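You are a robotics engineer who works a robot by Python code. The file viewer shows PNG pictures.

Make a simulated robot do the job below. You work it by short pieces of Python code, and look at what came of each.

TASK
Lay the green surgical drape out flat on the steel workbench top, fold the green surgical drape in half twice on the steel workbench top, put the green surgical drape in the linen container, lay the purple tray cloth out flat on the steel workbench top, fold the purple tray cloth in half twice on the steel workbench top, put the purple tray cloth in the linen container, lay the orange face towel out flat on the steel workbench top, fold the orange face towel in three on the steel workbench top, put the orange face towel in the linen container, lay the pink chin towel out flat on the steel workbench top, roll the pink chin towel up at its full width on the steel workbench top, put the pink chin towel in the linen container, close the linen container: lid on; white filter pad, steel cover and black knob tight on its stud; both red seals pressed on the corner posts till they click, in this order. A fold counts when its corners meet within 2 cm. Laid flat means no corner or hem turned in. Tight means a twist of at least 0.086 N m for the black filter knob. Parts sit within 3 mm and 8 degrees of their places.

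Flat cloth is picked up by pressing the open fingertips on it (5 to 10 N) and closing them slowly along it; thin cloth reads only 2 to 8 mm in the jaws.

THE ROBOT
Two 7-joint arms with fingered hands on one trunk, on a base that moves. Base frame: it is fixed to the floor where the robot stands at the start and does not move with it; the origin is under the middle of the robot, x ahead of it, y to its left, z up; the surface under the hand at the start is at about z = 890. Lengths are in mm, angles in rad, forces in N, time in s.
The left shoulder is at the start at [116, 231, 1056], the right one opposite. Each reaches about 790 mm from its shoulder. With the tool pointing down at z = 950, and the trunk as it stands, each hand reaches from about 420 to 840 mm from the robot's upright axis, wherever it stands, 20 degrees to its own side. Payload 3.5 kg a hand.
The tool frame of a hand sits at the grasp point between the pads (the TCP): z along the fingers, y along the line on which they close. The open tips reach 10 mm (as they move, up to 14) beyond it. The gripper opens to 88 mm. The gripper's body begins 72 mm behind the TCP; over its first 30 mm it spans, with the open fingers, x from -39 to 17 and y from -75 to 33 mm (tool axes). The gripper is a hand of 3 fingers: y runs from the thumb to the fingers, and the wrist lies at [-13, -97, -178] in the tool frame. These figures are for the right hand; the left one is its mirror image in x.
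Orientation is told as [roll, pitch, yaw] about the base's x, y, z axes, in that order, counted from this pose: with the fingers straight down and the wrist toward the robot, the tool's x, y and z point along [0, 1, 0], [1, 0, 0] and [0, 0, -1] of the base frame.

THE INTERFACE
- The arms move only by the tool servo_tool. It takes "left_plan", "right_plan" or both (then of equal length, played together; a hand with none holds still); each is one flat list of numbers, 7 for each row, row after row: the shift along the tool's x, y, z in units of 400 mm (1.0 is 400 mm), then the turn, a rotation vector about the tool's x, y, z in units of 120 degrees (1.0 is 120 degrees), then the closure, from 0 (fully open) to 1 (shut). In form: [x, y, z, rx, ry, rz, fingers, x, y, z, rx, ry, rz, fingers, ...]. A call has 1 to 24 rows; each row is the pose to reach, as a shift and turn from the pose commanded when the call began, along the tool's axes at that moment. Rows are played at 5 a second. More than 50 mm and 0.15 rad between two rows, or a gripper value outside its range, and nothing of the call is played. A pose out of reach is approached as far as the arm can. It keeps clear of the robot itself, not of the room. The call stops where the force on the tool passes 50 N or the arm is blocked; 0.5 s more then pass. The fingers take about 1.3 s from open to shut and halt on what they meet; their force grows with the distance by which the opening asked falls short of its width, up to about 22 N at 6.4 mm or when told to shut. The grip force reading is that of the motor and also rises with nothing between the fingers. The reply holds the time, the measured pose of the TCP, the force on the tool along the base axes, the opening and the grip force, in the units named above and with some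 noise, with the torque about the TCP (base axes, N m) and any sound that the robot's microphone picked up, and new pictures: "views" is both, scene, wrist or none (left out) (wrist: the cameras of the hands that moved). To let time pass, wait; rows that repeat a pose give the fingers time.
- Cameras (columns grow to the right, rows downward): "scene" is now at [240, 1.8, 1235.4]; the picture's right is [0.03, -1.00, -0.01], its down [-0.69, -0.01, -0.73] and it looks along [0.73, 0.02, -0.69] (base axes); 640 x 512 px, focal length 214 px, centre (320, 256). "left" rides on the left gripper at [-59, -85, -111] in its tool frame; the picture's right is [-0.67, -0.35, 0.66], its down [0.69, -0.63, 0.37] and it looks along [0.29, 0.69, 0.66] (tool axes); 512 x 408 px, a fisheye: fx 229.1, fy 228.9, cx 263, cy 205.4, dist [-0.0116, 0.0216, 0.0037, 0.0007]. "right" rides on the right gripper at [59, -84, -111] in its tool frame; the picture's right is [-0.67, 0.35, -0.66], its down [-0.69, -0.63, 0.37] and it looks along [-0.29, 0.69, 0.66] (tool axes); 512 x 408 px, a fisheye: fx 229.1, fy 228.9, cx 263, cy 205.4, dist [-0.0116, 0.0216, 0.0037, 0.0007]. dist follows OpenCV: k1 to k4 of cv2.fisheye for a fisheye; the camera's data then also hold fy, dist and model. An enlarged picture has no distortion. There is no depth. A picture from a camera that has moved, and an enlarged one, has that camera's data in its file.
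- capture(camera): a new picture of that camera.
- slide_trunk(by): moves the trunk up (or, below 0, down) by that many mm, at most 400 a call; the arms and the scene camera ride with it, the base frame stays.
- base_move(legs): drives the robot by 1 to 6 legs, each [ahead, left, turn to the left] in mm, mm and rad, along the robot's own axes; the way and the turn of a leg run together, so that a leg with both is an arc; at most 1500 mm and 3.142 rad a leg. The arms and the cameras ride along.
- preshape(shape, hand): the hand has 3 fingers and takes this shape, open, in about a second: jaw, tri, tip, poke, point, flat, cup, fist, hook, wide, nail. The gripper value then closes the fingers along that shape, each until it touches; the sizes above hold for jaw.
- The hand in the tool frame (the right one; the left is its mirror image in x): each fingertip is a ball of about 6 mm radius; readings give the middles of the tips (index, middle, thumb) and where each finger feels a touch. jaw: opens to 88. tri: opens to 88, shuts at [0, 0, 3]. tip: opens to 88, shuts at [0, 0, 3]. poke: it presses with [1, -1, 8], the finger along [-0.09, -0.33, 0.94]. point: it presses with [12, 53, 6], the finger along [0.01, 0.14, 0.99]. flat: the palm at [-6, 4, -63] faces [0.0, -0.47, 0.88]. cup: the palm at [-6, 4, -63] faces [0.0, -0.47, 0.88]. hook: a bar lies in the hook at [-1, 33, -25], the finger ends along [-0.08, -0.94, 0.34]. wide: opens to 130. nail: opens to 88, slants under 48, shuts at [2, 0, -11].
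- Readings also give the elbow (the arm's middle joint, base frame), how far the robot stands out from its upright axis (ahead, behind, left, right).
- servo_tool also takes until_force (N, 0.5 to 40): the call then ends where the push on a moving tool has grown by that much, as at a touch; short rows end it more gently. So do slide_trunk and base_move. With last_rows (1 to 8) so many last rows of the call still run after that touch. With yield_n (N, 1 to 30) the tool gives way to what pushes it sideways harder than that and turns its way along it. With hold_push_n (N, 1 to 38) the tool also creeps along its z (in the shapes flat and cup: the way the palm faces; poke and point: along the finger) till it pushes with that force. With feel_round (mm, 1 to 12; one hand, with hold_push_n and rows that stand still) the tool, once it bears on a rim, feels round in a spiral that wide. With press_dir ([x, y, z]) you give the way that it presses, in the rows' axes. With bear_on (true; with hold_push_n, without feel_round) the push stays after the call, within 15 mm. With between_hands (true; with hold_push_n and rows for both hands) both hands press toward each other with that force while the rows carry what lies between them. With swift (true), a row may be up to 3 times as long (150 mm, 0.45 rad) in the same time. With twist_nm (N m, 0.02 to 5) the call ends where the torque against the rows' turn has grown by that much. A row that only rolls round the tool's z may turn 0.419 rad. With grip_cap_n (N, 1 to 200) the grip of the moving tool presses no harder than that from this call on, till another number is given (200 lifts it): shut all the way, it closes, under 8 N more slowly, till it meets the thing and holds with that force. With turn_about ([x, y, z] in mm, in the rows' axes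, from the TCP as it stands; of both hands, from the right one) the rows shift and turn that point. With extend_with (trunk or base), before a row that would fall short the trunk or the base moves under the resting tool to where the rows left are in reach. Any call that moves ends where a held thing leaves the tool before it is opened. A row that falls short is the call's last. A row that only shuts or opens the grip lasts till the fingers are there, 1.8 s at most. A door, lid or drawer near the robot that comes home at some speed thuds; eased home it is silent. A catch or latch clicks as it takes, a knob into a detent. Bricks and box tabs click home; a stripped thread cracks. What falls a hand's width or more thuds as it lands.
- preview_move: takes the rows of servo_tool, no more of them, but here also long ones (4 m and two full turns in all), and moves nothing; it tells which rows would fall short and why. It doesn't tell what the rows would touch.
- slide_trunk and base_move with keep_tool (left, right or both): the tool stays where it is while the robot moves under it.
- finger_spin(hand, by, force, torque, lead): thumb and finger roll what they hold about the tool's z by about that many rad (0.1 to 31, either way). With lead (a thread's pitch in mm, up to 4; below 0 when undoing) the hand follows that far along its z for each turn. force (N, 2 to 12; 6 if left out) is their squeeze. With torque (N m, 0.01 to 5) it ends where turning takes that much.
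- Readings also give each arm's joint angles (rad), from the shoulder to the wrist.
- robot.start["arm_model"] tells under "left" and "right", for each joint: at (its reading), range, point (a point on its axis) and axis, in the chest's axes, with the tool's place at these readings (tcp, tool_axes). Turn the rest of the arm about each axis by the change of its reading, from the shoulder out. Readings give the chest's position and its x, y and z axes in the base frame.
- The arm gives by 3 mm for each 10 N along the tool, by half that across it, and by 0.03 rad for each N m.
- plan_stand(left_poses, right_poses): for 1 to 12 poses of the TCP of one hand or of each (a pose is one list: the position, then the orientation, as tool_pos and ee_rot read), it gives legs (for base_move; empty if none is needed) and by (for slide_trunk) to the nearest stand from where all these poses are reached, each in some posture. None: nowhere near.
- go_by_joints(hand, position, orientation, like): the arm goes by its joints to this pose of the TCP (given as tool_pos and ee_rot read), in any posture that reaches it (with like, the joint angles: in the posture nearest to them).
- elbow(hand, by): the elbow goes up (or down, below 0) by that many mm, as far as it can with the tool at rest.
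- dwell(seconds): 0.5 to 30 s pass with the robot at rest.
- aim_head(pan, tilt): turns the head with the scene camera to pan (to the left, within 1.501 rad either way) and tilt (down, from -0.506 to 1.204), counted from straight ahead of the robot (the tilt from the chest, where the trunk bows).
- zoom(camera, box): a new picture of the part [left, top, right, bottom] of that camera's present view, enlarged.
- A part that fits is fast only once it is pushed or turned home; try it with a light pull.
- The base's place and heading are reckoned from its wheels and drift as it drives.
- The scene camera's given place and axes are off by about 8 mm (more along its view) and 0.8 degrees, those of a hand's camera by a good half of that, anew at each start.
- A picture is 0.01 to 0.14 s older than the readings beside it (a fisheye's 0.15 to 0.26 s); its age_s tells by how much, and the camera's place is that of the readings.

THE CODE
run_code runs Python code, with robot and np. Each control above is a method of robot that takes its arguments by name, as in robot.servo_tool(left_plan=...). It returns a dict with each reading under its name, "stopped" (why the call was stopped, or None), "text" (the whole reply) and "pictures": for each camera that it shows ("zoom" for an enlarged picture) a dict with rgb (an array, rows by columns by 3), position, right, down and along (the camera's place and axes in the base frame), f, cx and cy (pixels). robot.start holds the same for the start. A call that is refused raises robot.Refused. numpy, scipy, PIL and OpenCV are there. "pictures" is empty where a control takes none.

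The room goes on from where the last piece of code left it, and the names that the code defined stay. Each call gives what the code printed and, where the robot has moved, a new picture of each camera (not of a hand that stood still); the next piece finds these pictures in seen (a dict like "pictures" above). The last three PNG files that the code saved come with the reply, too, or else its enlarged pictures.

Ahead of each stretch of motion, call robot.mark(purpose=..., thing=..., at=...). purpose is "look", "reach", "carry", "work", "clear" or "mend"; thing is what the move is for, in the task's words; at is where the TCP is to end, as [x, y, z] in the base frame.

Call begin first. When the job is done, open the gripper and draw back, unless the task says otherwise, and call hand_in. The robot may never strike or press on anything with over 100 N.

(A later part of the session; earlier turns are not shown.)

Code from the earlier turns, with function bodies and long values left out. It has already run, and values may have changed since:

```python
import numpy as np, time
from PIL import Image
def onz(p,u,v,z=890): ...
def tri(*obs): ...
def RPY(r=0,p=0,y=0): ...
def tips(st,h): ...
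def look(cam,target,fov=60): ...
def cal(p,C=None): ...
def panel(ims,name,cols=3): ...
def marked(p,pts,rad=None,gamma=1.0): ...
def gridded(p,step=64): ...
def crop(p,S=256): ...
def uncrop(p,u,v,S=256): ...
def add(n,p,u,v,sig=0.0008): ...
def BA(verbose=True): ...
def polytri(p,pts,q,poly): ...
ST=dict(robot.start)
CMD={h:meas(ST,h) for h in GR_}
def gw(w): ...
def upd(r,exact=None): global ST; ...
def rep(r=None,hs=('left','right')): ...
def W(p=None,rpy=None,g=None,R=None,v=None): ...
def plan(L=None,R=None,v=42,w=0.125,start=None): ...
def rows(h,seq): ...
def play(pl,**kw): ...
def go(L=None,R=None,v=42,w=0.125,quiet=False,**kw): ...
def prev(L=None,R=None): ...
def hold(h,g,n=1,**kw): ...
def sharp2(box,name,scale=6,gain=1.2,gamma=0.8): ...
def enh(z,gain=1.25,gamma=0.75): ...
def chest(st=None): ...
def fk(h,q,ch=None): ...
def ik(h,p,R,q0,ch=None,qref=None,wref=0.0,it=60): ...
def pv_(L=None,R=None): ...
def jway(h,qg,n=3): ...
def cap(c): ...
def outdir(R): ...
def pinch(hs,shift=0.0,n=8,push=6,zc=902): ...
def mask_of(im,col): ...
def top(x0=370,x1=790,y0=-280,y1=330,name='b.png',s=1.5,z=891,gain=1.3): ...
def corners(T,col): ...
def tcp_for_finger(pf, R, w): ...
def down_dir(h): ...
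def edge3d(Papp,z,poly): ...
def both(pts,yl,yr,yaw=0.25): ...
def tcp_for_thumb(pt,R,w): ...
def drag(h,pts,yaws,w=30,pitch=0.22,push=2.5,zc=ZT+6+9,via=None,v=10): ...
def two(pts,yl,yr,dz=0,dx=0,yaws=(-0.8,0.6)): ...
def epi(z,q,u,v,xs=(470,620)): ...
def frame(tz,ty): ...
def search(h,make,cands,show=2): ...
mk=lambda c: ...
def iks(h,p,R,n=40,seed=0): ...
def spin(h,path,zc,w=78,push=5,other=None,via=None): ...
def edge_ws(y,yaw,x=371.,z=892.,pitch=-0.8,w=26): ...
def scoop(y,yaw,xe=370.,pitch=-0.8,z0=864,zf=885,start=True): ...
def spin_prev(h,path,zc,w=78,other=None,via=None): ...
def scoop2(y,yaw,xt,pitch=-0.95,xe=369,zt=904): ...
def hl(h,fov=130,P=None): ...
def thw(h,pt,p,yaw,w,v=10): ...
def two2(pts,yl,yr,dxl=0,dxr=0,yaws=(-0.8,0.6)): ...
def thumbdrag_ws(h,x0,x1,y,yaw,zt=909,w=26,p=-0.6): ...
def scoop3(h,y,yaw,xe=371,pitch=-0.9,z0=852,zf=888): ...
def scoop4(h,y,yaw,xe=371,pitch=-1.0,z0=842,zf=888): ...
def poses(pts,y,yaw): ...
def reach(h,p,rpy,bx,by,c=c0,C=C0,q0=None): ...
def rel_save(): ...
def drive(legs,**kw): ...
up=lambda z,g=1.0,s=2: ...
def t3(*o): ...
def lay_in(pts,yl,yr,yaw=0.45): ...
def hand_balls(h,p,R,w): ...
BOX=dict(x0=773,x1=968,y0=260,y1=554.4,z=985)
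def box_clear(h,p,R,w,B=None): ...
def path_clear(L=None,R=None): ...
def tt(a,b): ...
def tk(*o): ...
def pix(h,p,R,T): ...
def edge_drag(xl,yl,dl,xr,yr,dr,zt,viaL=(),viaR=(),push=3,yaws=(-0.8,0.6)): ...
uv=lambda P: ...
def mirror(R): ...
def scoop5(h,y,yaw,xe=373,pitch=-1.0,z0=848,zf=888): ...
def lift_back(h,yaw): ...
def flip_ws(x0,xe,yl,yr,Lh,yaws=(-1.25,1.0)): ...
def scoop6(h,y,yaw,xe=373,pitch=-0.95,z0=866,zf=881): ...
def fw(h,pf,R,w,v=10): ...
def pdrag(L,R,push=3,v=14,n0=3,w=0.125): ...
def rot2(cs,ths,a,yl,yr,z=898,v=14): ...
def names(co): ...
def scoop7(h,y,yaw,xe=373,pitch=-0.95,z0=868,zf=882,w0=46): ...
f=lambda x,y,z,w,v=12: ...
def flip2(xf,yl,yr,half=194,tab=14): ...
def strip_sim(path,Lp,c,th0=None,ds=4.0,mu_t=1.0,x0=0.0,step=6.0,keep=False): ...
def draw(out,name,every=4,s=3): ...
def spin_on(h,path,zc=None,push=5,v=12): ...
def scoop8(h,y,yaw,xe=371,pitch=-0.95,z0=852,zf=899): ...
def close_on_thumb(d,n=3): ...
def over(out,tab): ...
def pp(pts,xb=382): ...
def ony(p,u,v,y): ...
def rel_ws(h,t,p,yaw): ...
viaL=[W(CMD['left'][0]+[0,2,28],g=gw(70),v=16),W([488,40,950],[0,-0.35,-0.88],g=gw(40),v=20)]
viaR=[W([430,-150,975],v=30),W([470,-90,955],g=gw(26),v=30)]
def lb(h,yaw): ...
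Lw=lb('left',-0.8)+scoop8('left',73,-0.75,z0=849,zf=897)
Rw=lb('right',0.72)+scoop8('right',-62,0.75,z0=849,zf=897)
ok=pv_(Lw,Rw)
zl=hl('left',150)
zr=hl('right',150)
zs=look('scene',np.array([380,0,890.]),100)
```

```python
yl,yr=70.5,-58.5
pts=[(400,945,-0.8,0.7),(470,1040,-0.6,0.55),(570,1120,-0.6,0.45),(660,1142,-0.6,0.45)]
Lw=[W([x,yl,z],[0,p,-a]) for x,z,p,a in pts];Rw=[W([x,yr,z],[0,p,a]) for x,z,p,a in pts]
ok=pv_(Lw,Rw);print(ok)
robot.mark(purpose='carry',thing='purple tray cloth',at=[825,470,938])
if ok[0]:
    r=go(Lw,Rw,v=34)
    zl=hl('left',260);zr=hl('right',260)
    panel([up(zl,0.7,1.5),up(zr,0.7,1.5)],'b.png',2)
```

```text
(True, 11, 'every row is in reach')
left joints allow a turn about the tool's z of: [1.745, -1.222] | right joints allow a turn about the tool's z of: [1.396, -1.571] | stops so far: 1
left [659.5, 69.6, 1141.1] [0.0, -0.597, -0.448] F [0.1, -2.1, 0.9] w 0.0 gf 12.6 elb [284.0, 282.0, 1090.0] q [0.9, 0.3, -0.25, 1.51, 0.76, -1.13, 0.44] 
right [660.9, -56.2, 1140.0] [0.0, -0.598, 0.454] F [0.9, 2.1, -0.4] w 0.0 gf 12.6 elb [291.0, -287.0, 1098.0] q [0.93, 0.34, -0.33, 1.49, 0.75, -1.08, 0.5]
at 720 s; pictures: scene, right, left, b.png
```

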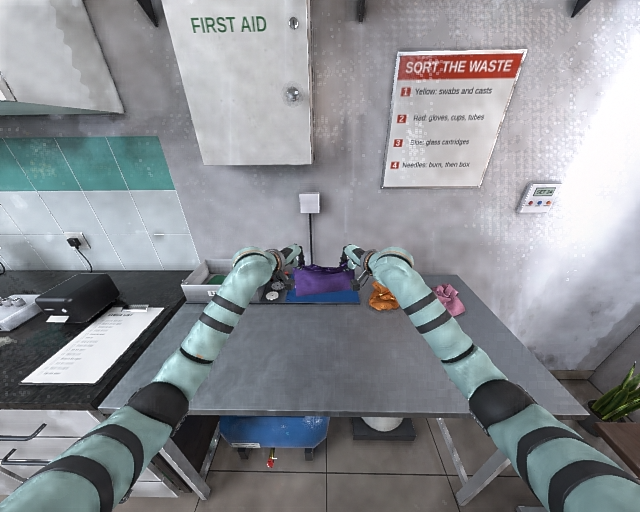

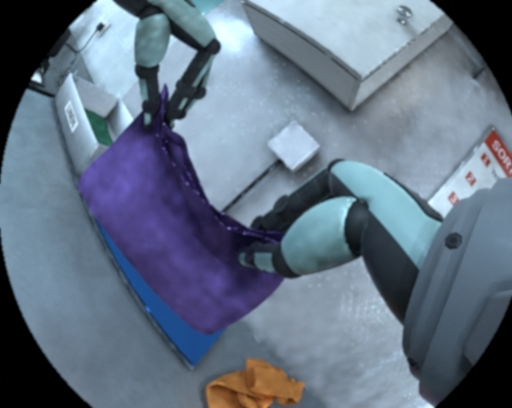

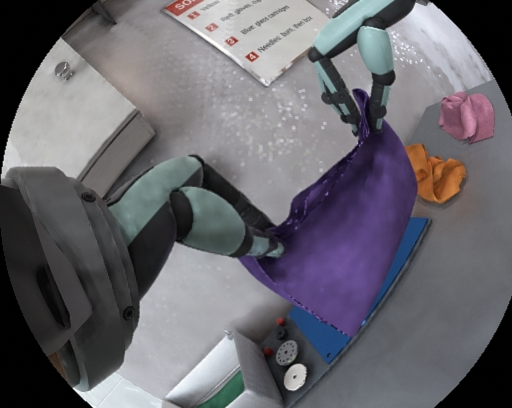

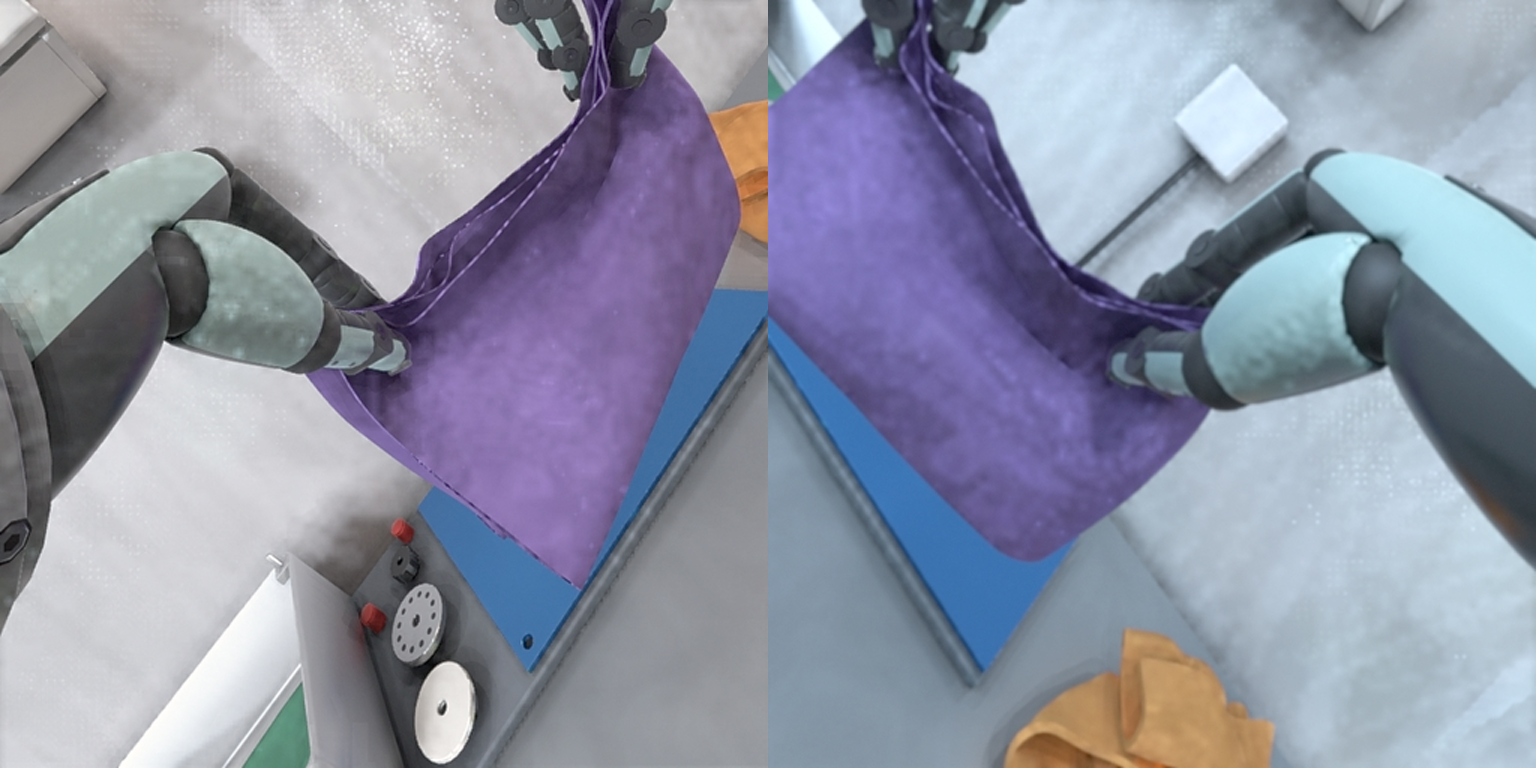

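```python
k=1.5
print('bottom-left corner',tri((cal(zl),582/1.5,590/1.5),(cal(cap('right')),79,186)))
r=drive([[105,395,0]])
r=upd(robot.slide_trunk(by=-200,keep_tool='both'));rep(r)
zs=look('scene',np.array([860,405,980.]),170)
Image.fromarray(up(zs,0.8,2)).save('a.png')
```

```text
bottom-left corner (array([ 644.3,   90.6, 1036.9]), [0.5, 0.5])
stops so far: 1
left [770.8, 457.2, 1141.6] [-0.002, -0.6, -0.455] F [-0.7, -1.7, 0.4] w 0.0 gf 13.1 elb [392.0, 667.0, 1090.0] q [0.9, 0.3, -0.25, 1.51, 0.76, -1.12, 0.43] 
right [770.6, 330.8, 1138.2] [0.0, -0.599, 0.447] F [-0.7, 3.4, -0.3] w 0.0 gf 13.3 elb [397.0, 103.0, 1098.0] q [0.93, 0.34, -0.33, 1.49, 0.75, -1.07, 0.5] 
base [107.9, 396.6, -0.001]
stops so far: 1
left [766.6, 456.0, 1143.7] [0.001, -0.602, -0.456] F [-0.6, -2.7, -0.3] w 0.0 gf 13.2 elb [518.0, 653.0, 985.0] q [1.51, 0.42, -0.07, 1.68, 1.12, -1.84, 0.83] 
right [768.6, 328.7, 1141.8] [-0.003, -0.6, 0.447] F [0.1, 1.8, -0.6] w 0.0 gf 12.7 elb [514.0, 119.0, 992.0] q [1.52, 0.46, -0.15, 1.67, 1.12, -1.78, 0.86]
at 727 s; pictures: scene, right, left, a.png
```

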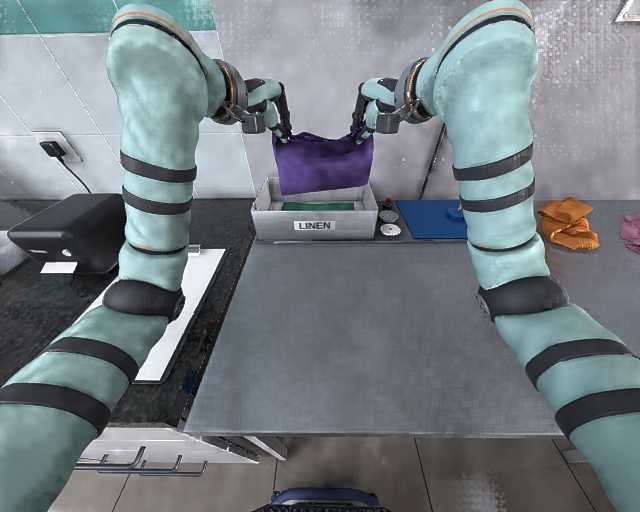

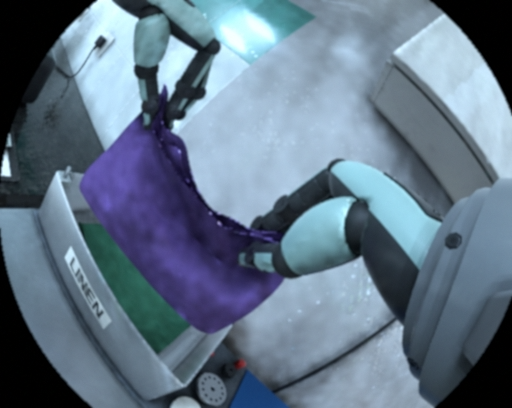

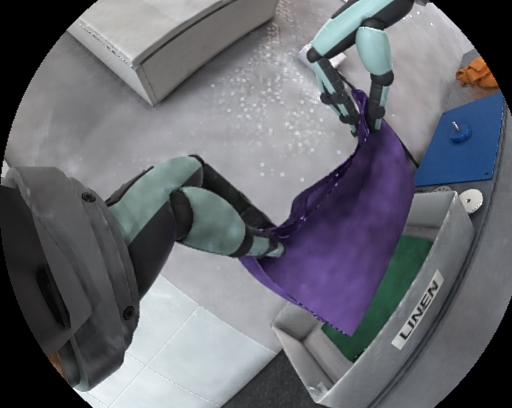

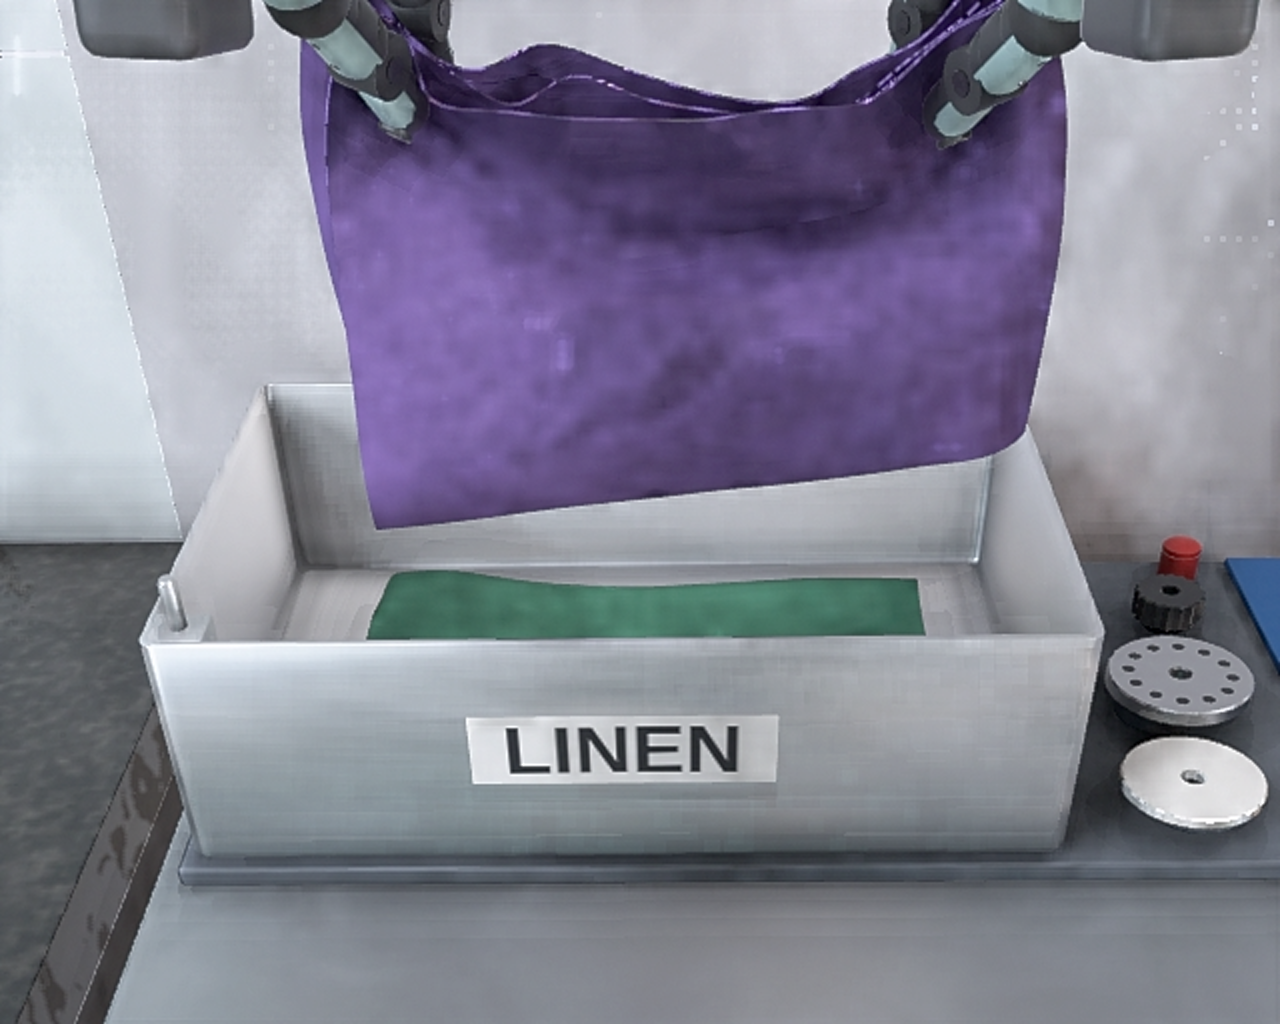

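```python
zl=look('left',np.array([820,400,1000.]),260);zr=look('right',np.array([820,400,1000.]),260)
panel([up(zl,0.7,1.9),up(zr,0.7,1.9)],'b.png',2)
for n,(u,v) in dict(NL=(141,641),NR=(1104,632),FL=(265,384)).items(): print(n,onz(cal(zs),u/2,v/2,985).round(1))
print('post',onz(cal(zs),166/2,578/2,1001).round(1))
```

```text
NL [772.5 558.3 985. ]
NR [772.7 262.6 985. ]
FL [965.3 556.1 985. ]
post [ 782.3  549.2 1001. ]
at 728 s; pictures: b.png
```

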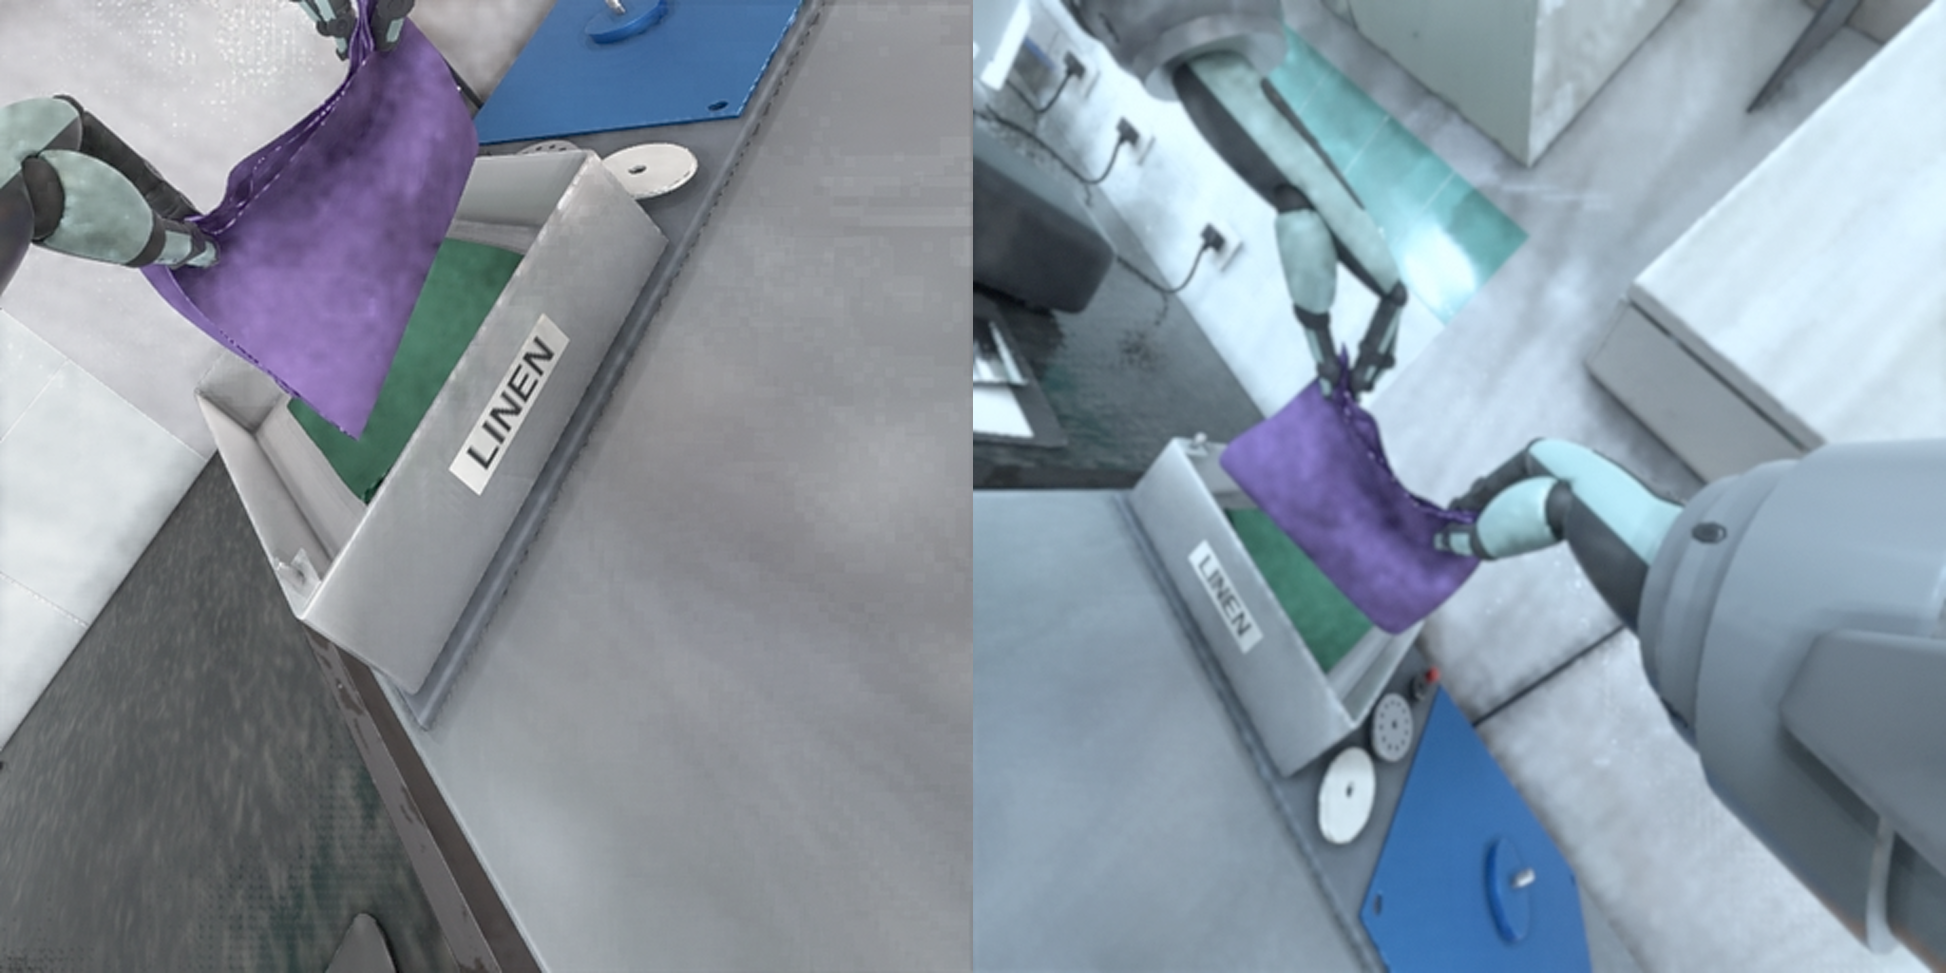

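```python
BOX.update(x0=772.5,x1=967,y0=262.6,y1=558.3)
print(tri((cal(zs),376/2,527/2),(cal(zl),360/1.9,440/1.9)))
print(tri((cal(zs),1010/2,448/2),(cal(zl),476/1.9,140/1.9),(cal(zr),(1397-973)/1.9,632/1.9)))
yl,yr=472,345
pts=[(850,1135,-.65),(925,1085,-.7),(938,1042,-.7),(915,1014,-.62),(885,984,-.45),(858,958,-.25),(840,940,-.1)]
Lw,Rw=lay_in(pts,yl,yr,0.45)
print(pv_(Lw,Rw),path_clear(Lw,Rw))
for x,z,p in[(840,940,-.1),(832,938,-.05),(825,938,0.0),(825,938,0.1),(815,945,0.1)]:
    for yaw in(0.45,0.7):
        print(x,z,p,yaw,[box_clear('left',np.array([x,yl,z]),RPY(0,p,-yaw),w) for w in(0,20)])
```

```text
(array([ 754.4,  476.9, 1031.5]), [0.0, 0.0])
(array([ 802. ,  292.6, 1031.3]), [0.6, 2.5, 2.9])
(True, 12, 'every row is in reach') {'left': ((np.float64(17.1), 0, 11), [840.0, 472.0, 940.0]), 'right': ((np.float64(17.1), 0, 11), [840.0, 345.0, 940.0])}
840 940 -0.1 0.45 [(np.float64(17.1), 0, 11), (np.float64(15.7), 0, 10)]
840 940 -0.1 0.7 [(np.float64(17.2), 4, 17), (np.float64(17.2), 4, 17)]
832 938 -0.05 0.45 [(np.float64(12.7), 0, 10), (np.float64(11.2), 0, 10)]
832 938 -0.05 0.7 [(np.float64(17.4), 0, 10), (np.float64(16.0), 0, 10)]
825 938 0.0 0.45 [(np.float64(10.0), 0, 9), (np.float64(7.9), 0, 9)]
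825 938 0.0 0.7 [(np.float64(14.2), 0, 9), (np.float64(12.3), 0, 9)]
825 938 0.1 0.45 [(np.float64(16.1), 0, 9), (np.float64(13.8), 0, 8)]
825 938 0.1 0.7 [(np.float64(19.5), 0, 9), (np.float64(17.6), 0, 8)]
815 945 0.1 0.45 [(np.float64(9.9), 0, 6), (np.float64(6.8), 0, 6)]
815 945 0.1 0.7 [(np.float64(12.9), 0, 6), (np.float64(10.1), 0, 6)]
at 728 s; pictures: scene
```

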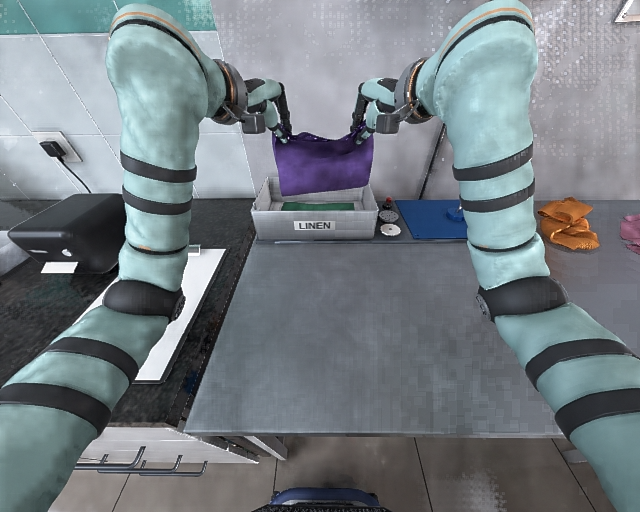

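```python
pts=[(850,1135,-.62,8),(920,1085,-.65,22),(922,1044,-.65,24),(903,1014,-.58,14),(876,984,-.42,5),(851,958,-.22,1),(834,941,-.06,0)]
Lw=[W([x+d,yl-d*d/260,z],[0,p,-0.5]) for x,z,p,d in pts];Rw=[W([x,yr,z],[0,p,0.5]) for x,z,p,d in pts]
ok=pv_(Lw,Rw);print(ok,path_clear(Lw,Rw))
if ok[0]:
    go(Lw[:3],Rw[:3],v=30,quiet=True)
    r=go(Lw[3:],Rw[3:],v=18)
    zl=hl('left',260);zr=hl('right',260)
    panel([up(zl,0.7,1.8),up(zr,0.7,1.8)],'b.png',2)
```

```text
(True, 12, 'every row is in reach') {'left': ((np.float64(16.2), 0, 10), [834.0, 472.0, 941.0]), 'right': ((np.float64(16.2), 0, 10), [834.0, 345.0, 941.0])}
left joints allow a turn about the tool's z of: [0.698, -1.396] | right joints allow a turn about the tool's z of: [1.396, -0.698] | the left forearm leant on something, up to 9 N | stops so far: 1
left [836.9, 471.6, 938.5] [0.0, -0.064, -0.503] F [0.4, -3.9, 0.2] w 0.0 gf 13.4 elb [519.0, 632.0, 964.0] q [1.48, 0.33, -0.13, 1.11, 1.14, -1.82, 0.54] 
right [834.1, 346.1, 939.2] [0.007, -0.061, 0.5] F [0.5, 3.3, 0.2] w 0.0 gf 13.3 elb [520.0, 163.0, 976.0] q [1.54, 0.31, -0.26, 1.05, 1.15, -1.73, 0.58]
at 733 s; pictures: scene, right, left, b.png
```

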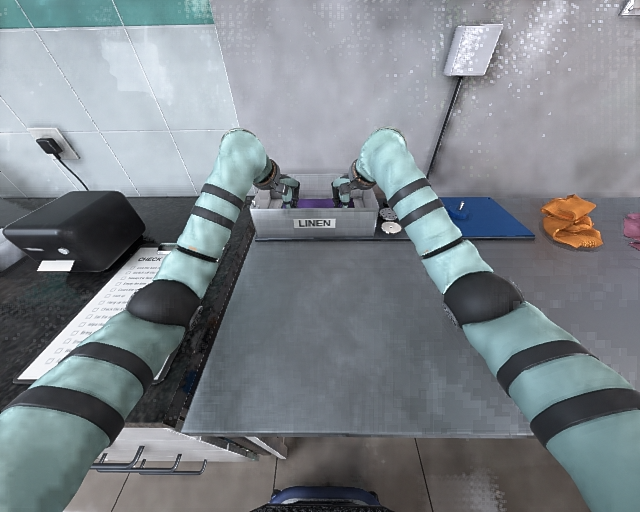

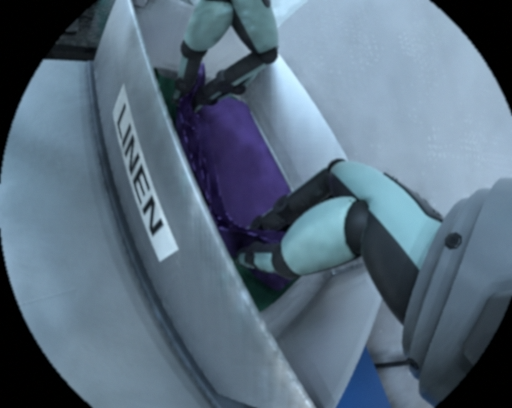

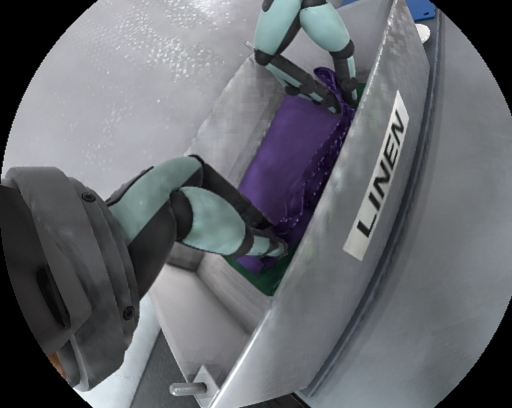

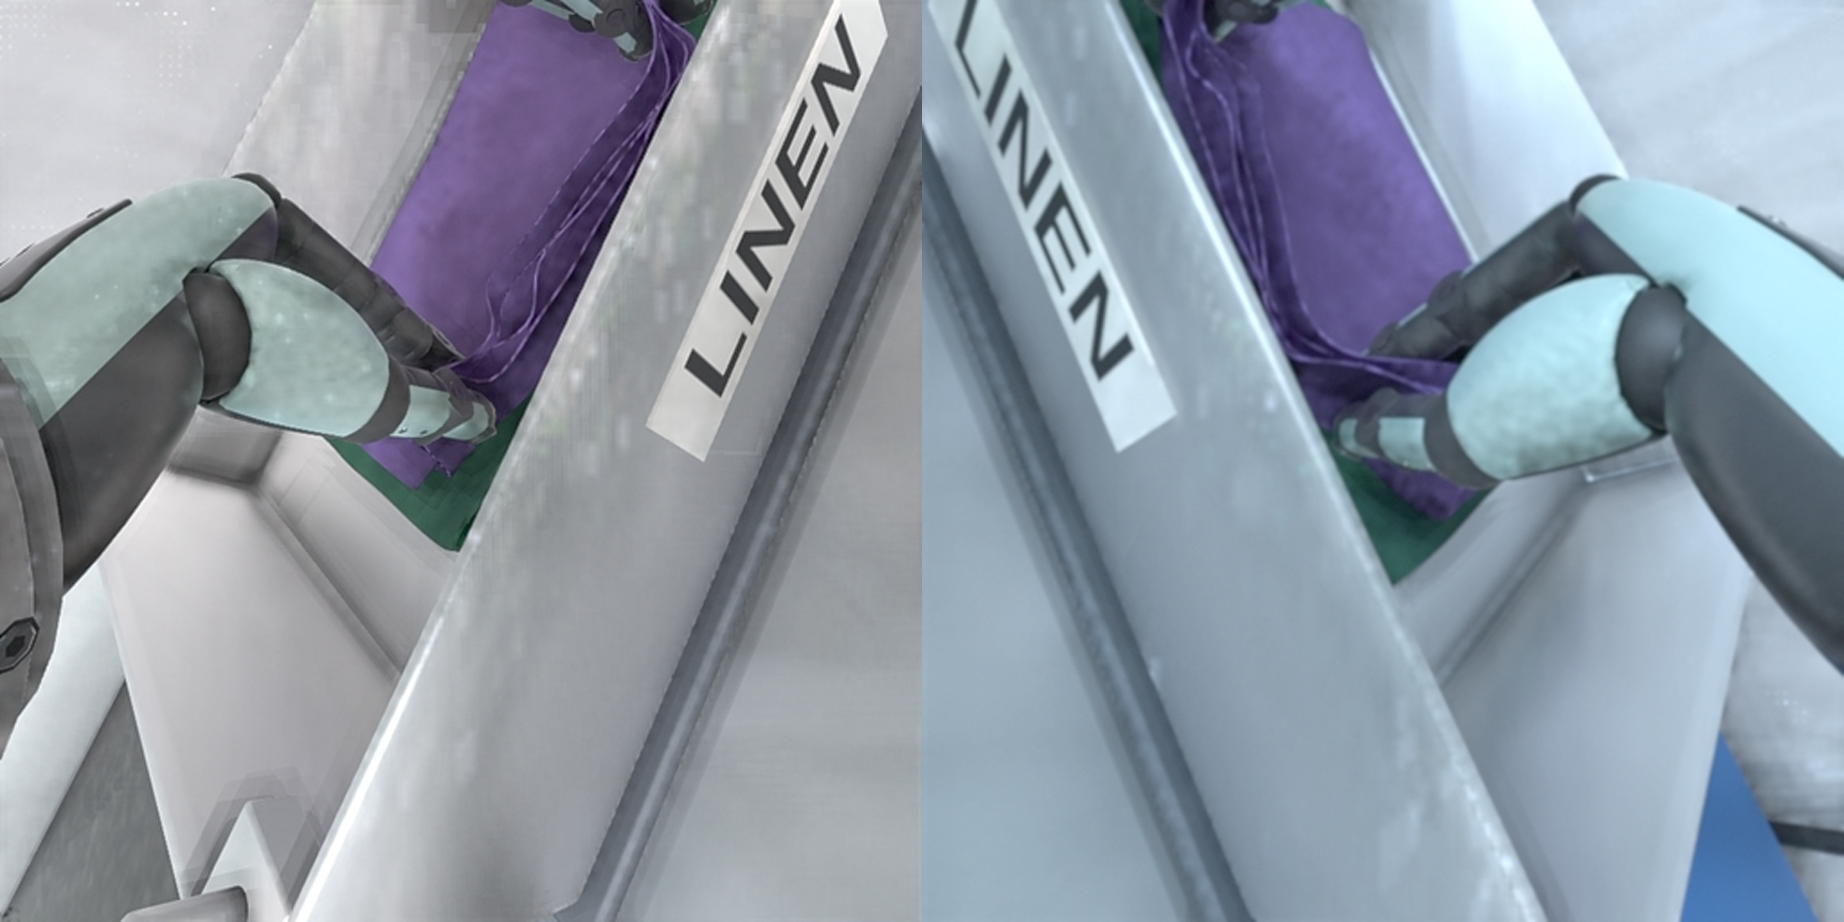

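```python
robot.mark(purpose='mend',thing='purple tray cloth',at=CMD['left'][0].round().tolist())
r=upd(robot.elbow(hand='left',by=70));rep(r,['left'])
r=upd(robot.elbow(hand='right',by=55));rep(r,['right'])
pts=[(831,938,-0.03,8),(829,940,0.0,20),(822,952,0.03,22),(816,972,0.03,22),(810,1012,-0.05,22),(800,1070,-0.2,22)]
Lw=[W([x,yl,z],[0,p,-0.5],g=gw(w),v=8 if i<3 else 14 if i<4 else 26) for i,(x,z,p,w) in enumerate(pts)]
Rw=[W([x,yr,z],[0,p,0.5],g=gw(w)) for x,z,p,w in pts]
ok=pv_(Lw,Rw);print(ok,path_clear(Lw,Rw))
```

```text
stops so far: 1
left [836.4, 471.5, 938.0] [-0.002, -0.06, -0.501] F [0.2, -4.8, 0.9] w 0.0 gf 13.3 elb [518.0, 698.0, 1034.0] q [1.65, 0.67, -0.83, 1.12, 1.55, -1.41, 0.64] 
stops so far: 1
right [833.7, 346.5, 939.1] [-0.001, -0.059, 0.501] F [0.6, 3.4, -0.2] w 0.0 gf 13.3 elb [524.0, 116.0, 1032.0] q [1.69, 0.57, -0.82, 1.05, 1.5, -1.42, 0.67] 
(True, 10, 'every row is in reach') {'left': ((np.float64(12.2), 0, 5), [822.0, 472.0, 953.0]), 'right': ((np.float64(12.2), 0, 5), [822.0, 345.0, 953.0])}
at 735 s; pictures: scene
```

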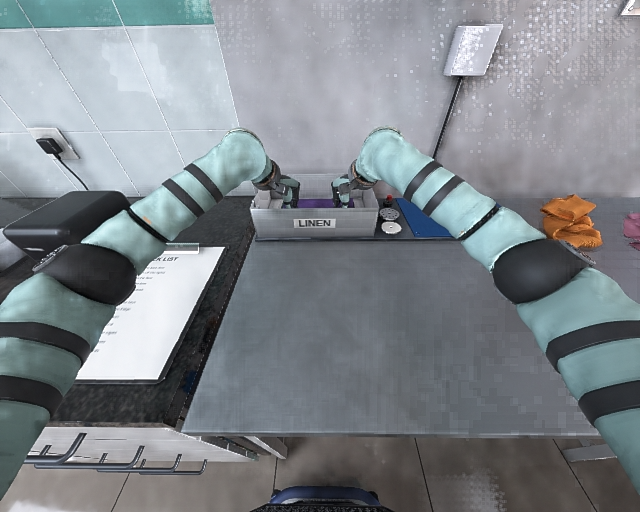

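```python
robot.mark(purpose='clear',thing='purple tray cloth',at=[800,472,1070])
r=go(Lw,Rw)
zl=look('left',np.array([865,410,925.]),200);zr=look('right',np.array([865,410,925.]),200)
panel([up(zl,0.7,1.8),up(zr,0.7,1.8)],'b.png',2)
```

```text
left joints allow a turn about the tool's z of: [1.047, -1.745] | right joints allow a turn about the tool's z of: [1.571, -0.873] | stops so far: 1
left [800.3, 471.4, 1068.4] [-0.003, -0.196, -0.499] F [-0.4, -1.0, -0.4] w 23.2 gf 0.1 elb [511.0, 724.0, 1085.0] q [1.79, 0.8, -0.75, 1.31, 1.66, -1.56, 0.82] 
right [801.3, 343.3, 1069.4] [0.004, -0.198, 0.499] F [-1.0, -1.0, 0.0] w 21.9 gf 0.1 elb [518.0, 87.0, 1087.0] q [1.82, 0.7, -0.74, 1.25, 1.6, -1.58, 0.85]
at 738 s; pictures: scene, right, left, b.png
```

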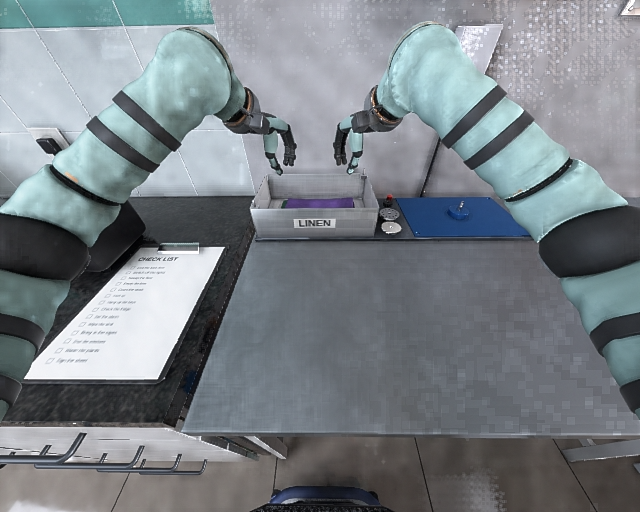

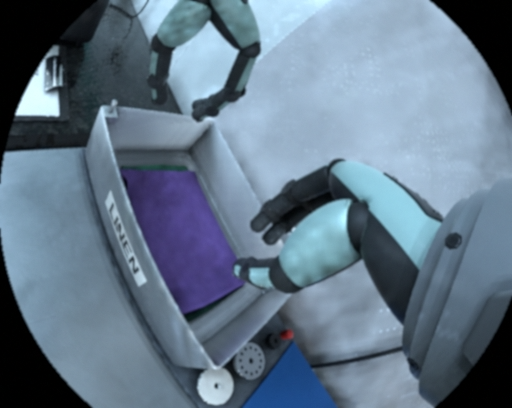

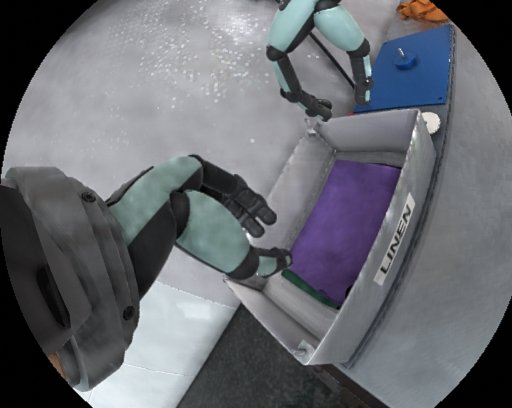

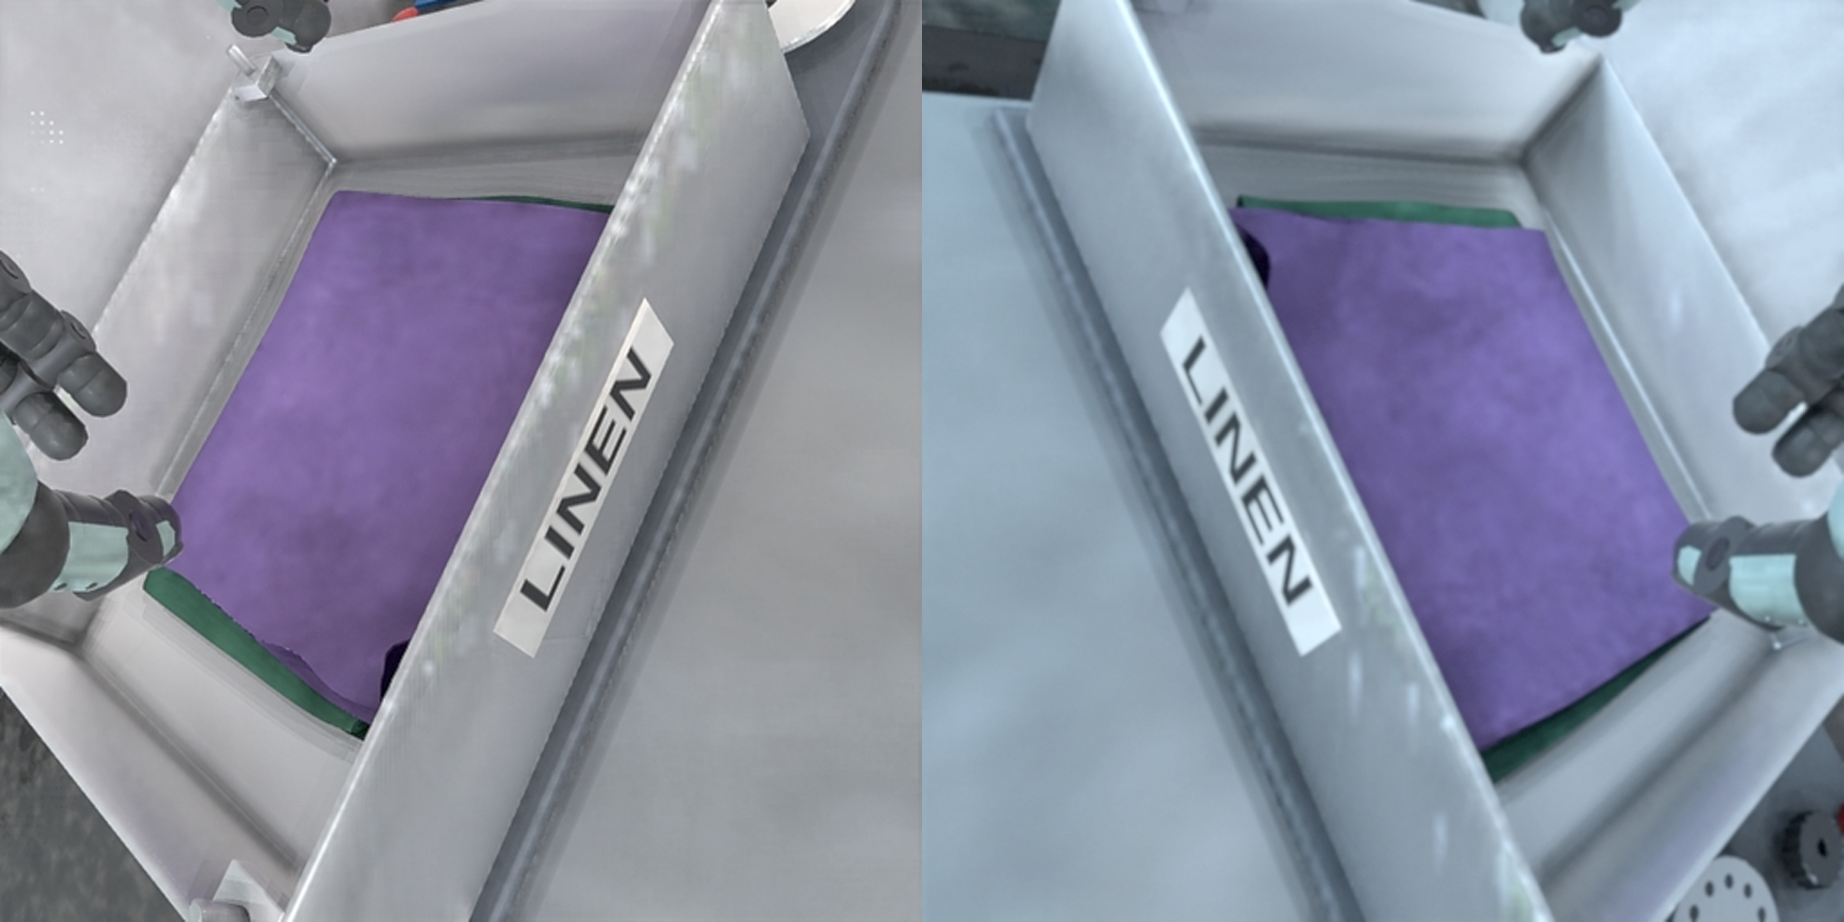

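```python
P,e=tri((cal(zl),392/1.8,650/1.8),(cal(zr),(1270-922)/1.8,262/1.8));print(P,e)
a1=look('left',P,50);a2=look('right',P,44)
panel([up(a1,0.45,1.6),up(a2,0.45,1.6)],'b.png',2)
print(tri((cal(zl),336/1.8,191/1.8),(cal(cap('right')),246,287)), onz(cal(zr),(1546-922)/1.8,231/1.8,922))
```

```text
[803.3 478.1 938.7] [0.4, 0.4]
(array([935.3, 295.2, 914.7]), [6.0, 6.0]) [940.3 496.7 922. ]
at 738 s; pictures: b.png
```

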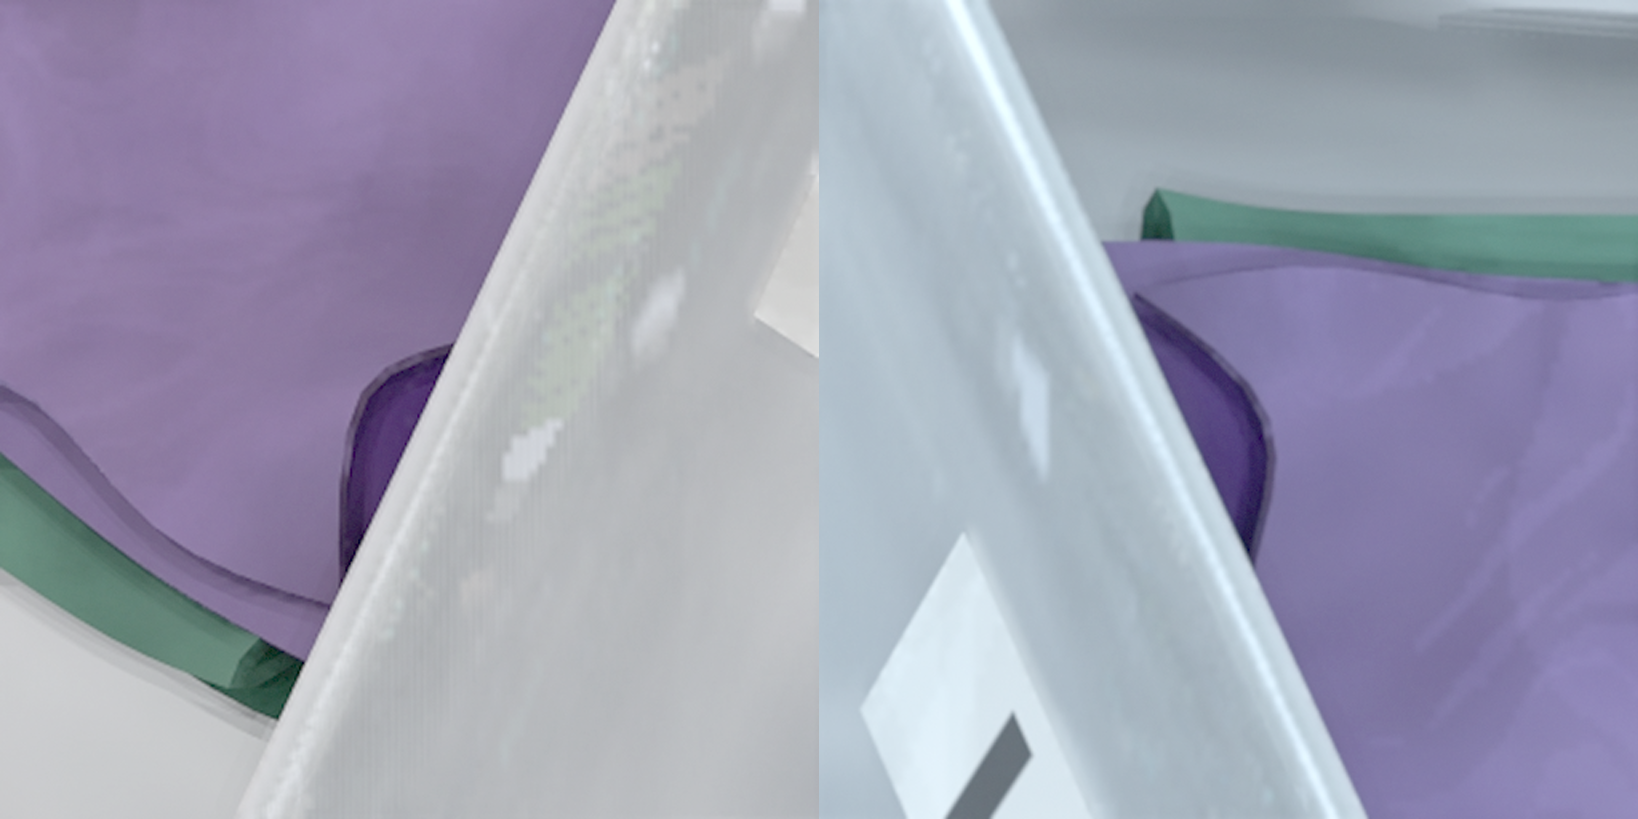

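```python
robot.mark(purpose='reach',thing='orange face towel',at=[780,-250,1000])
r=upd(robot.slide_trunk(by=200,keep_tool='both'));rep(r)
r=drive([[-28,-545,0]])
zs=look('scene',np.array([830,-285,910.]),90);zl=look('left',np.array([830,-285,910.]),240)
panel([up(zs,0.8,1.5),up(zl,0.8,1.8)],'a.png',2)
```

```text
stops so far: 1
left [801.0, 473.2, 1066.7] [-0.003, -0.195, -0.499] F [0.0, 0.2, -0.3] w 23.2 gf 0.1 elb [442.0, 692.0, 1202.0] q [1.3, 0.54, -0.89, 1.0, 1.35, -1.0, 0.44] 
right [799.8, 344.0, 1067.6] [0.004, -0.196, 0.499] F [-0.7, -0.9, 0.5] w 21.9 gf 0.0 elb [442.0, 121.0, 1206.0] q [1.33, 0.44, -0.89, 0.92, 1.31, -0.99, 0.46] 
stops so far: 1
left [770.0, -79.9, 1069.1] [-0.003, -0.195, -0.5] F [0.7, -0.3, 0.5] w 23.2 gf 0.1 elb [412.0, 143.0, 1206.0] q [1.3, 0.54, -0.89, 1.0, 1.35, -1.0, 0.44] 
right [770.0, -206.9, 1069.5] [0.005, -0.199, 0.495] F [-0.3, -0.5, 0.8] w 21.9 gf 0.1 elb [414.0, -430.0, 1205.0] q [1.33, 0.44, -0.89, 0.92, 1.31, -0.99, 0.46] 
base [78.7, -157.5, -0.0]
at 745 s; pictures: scene, right, left, a.png
```

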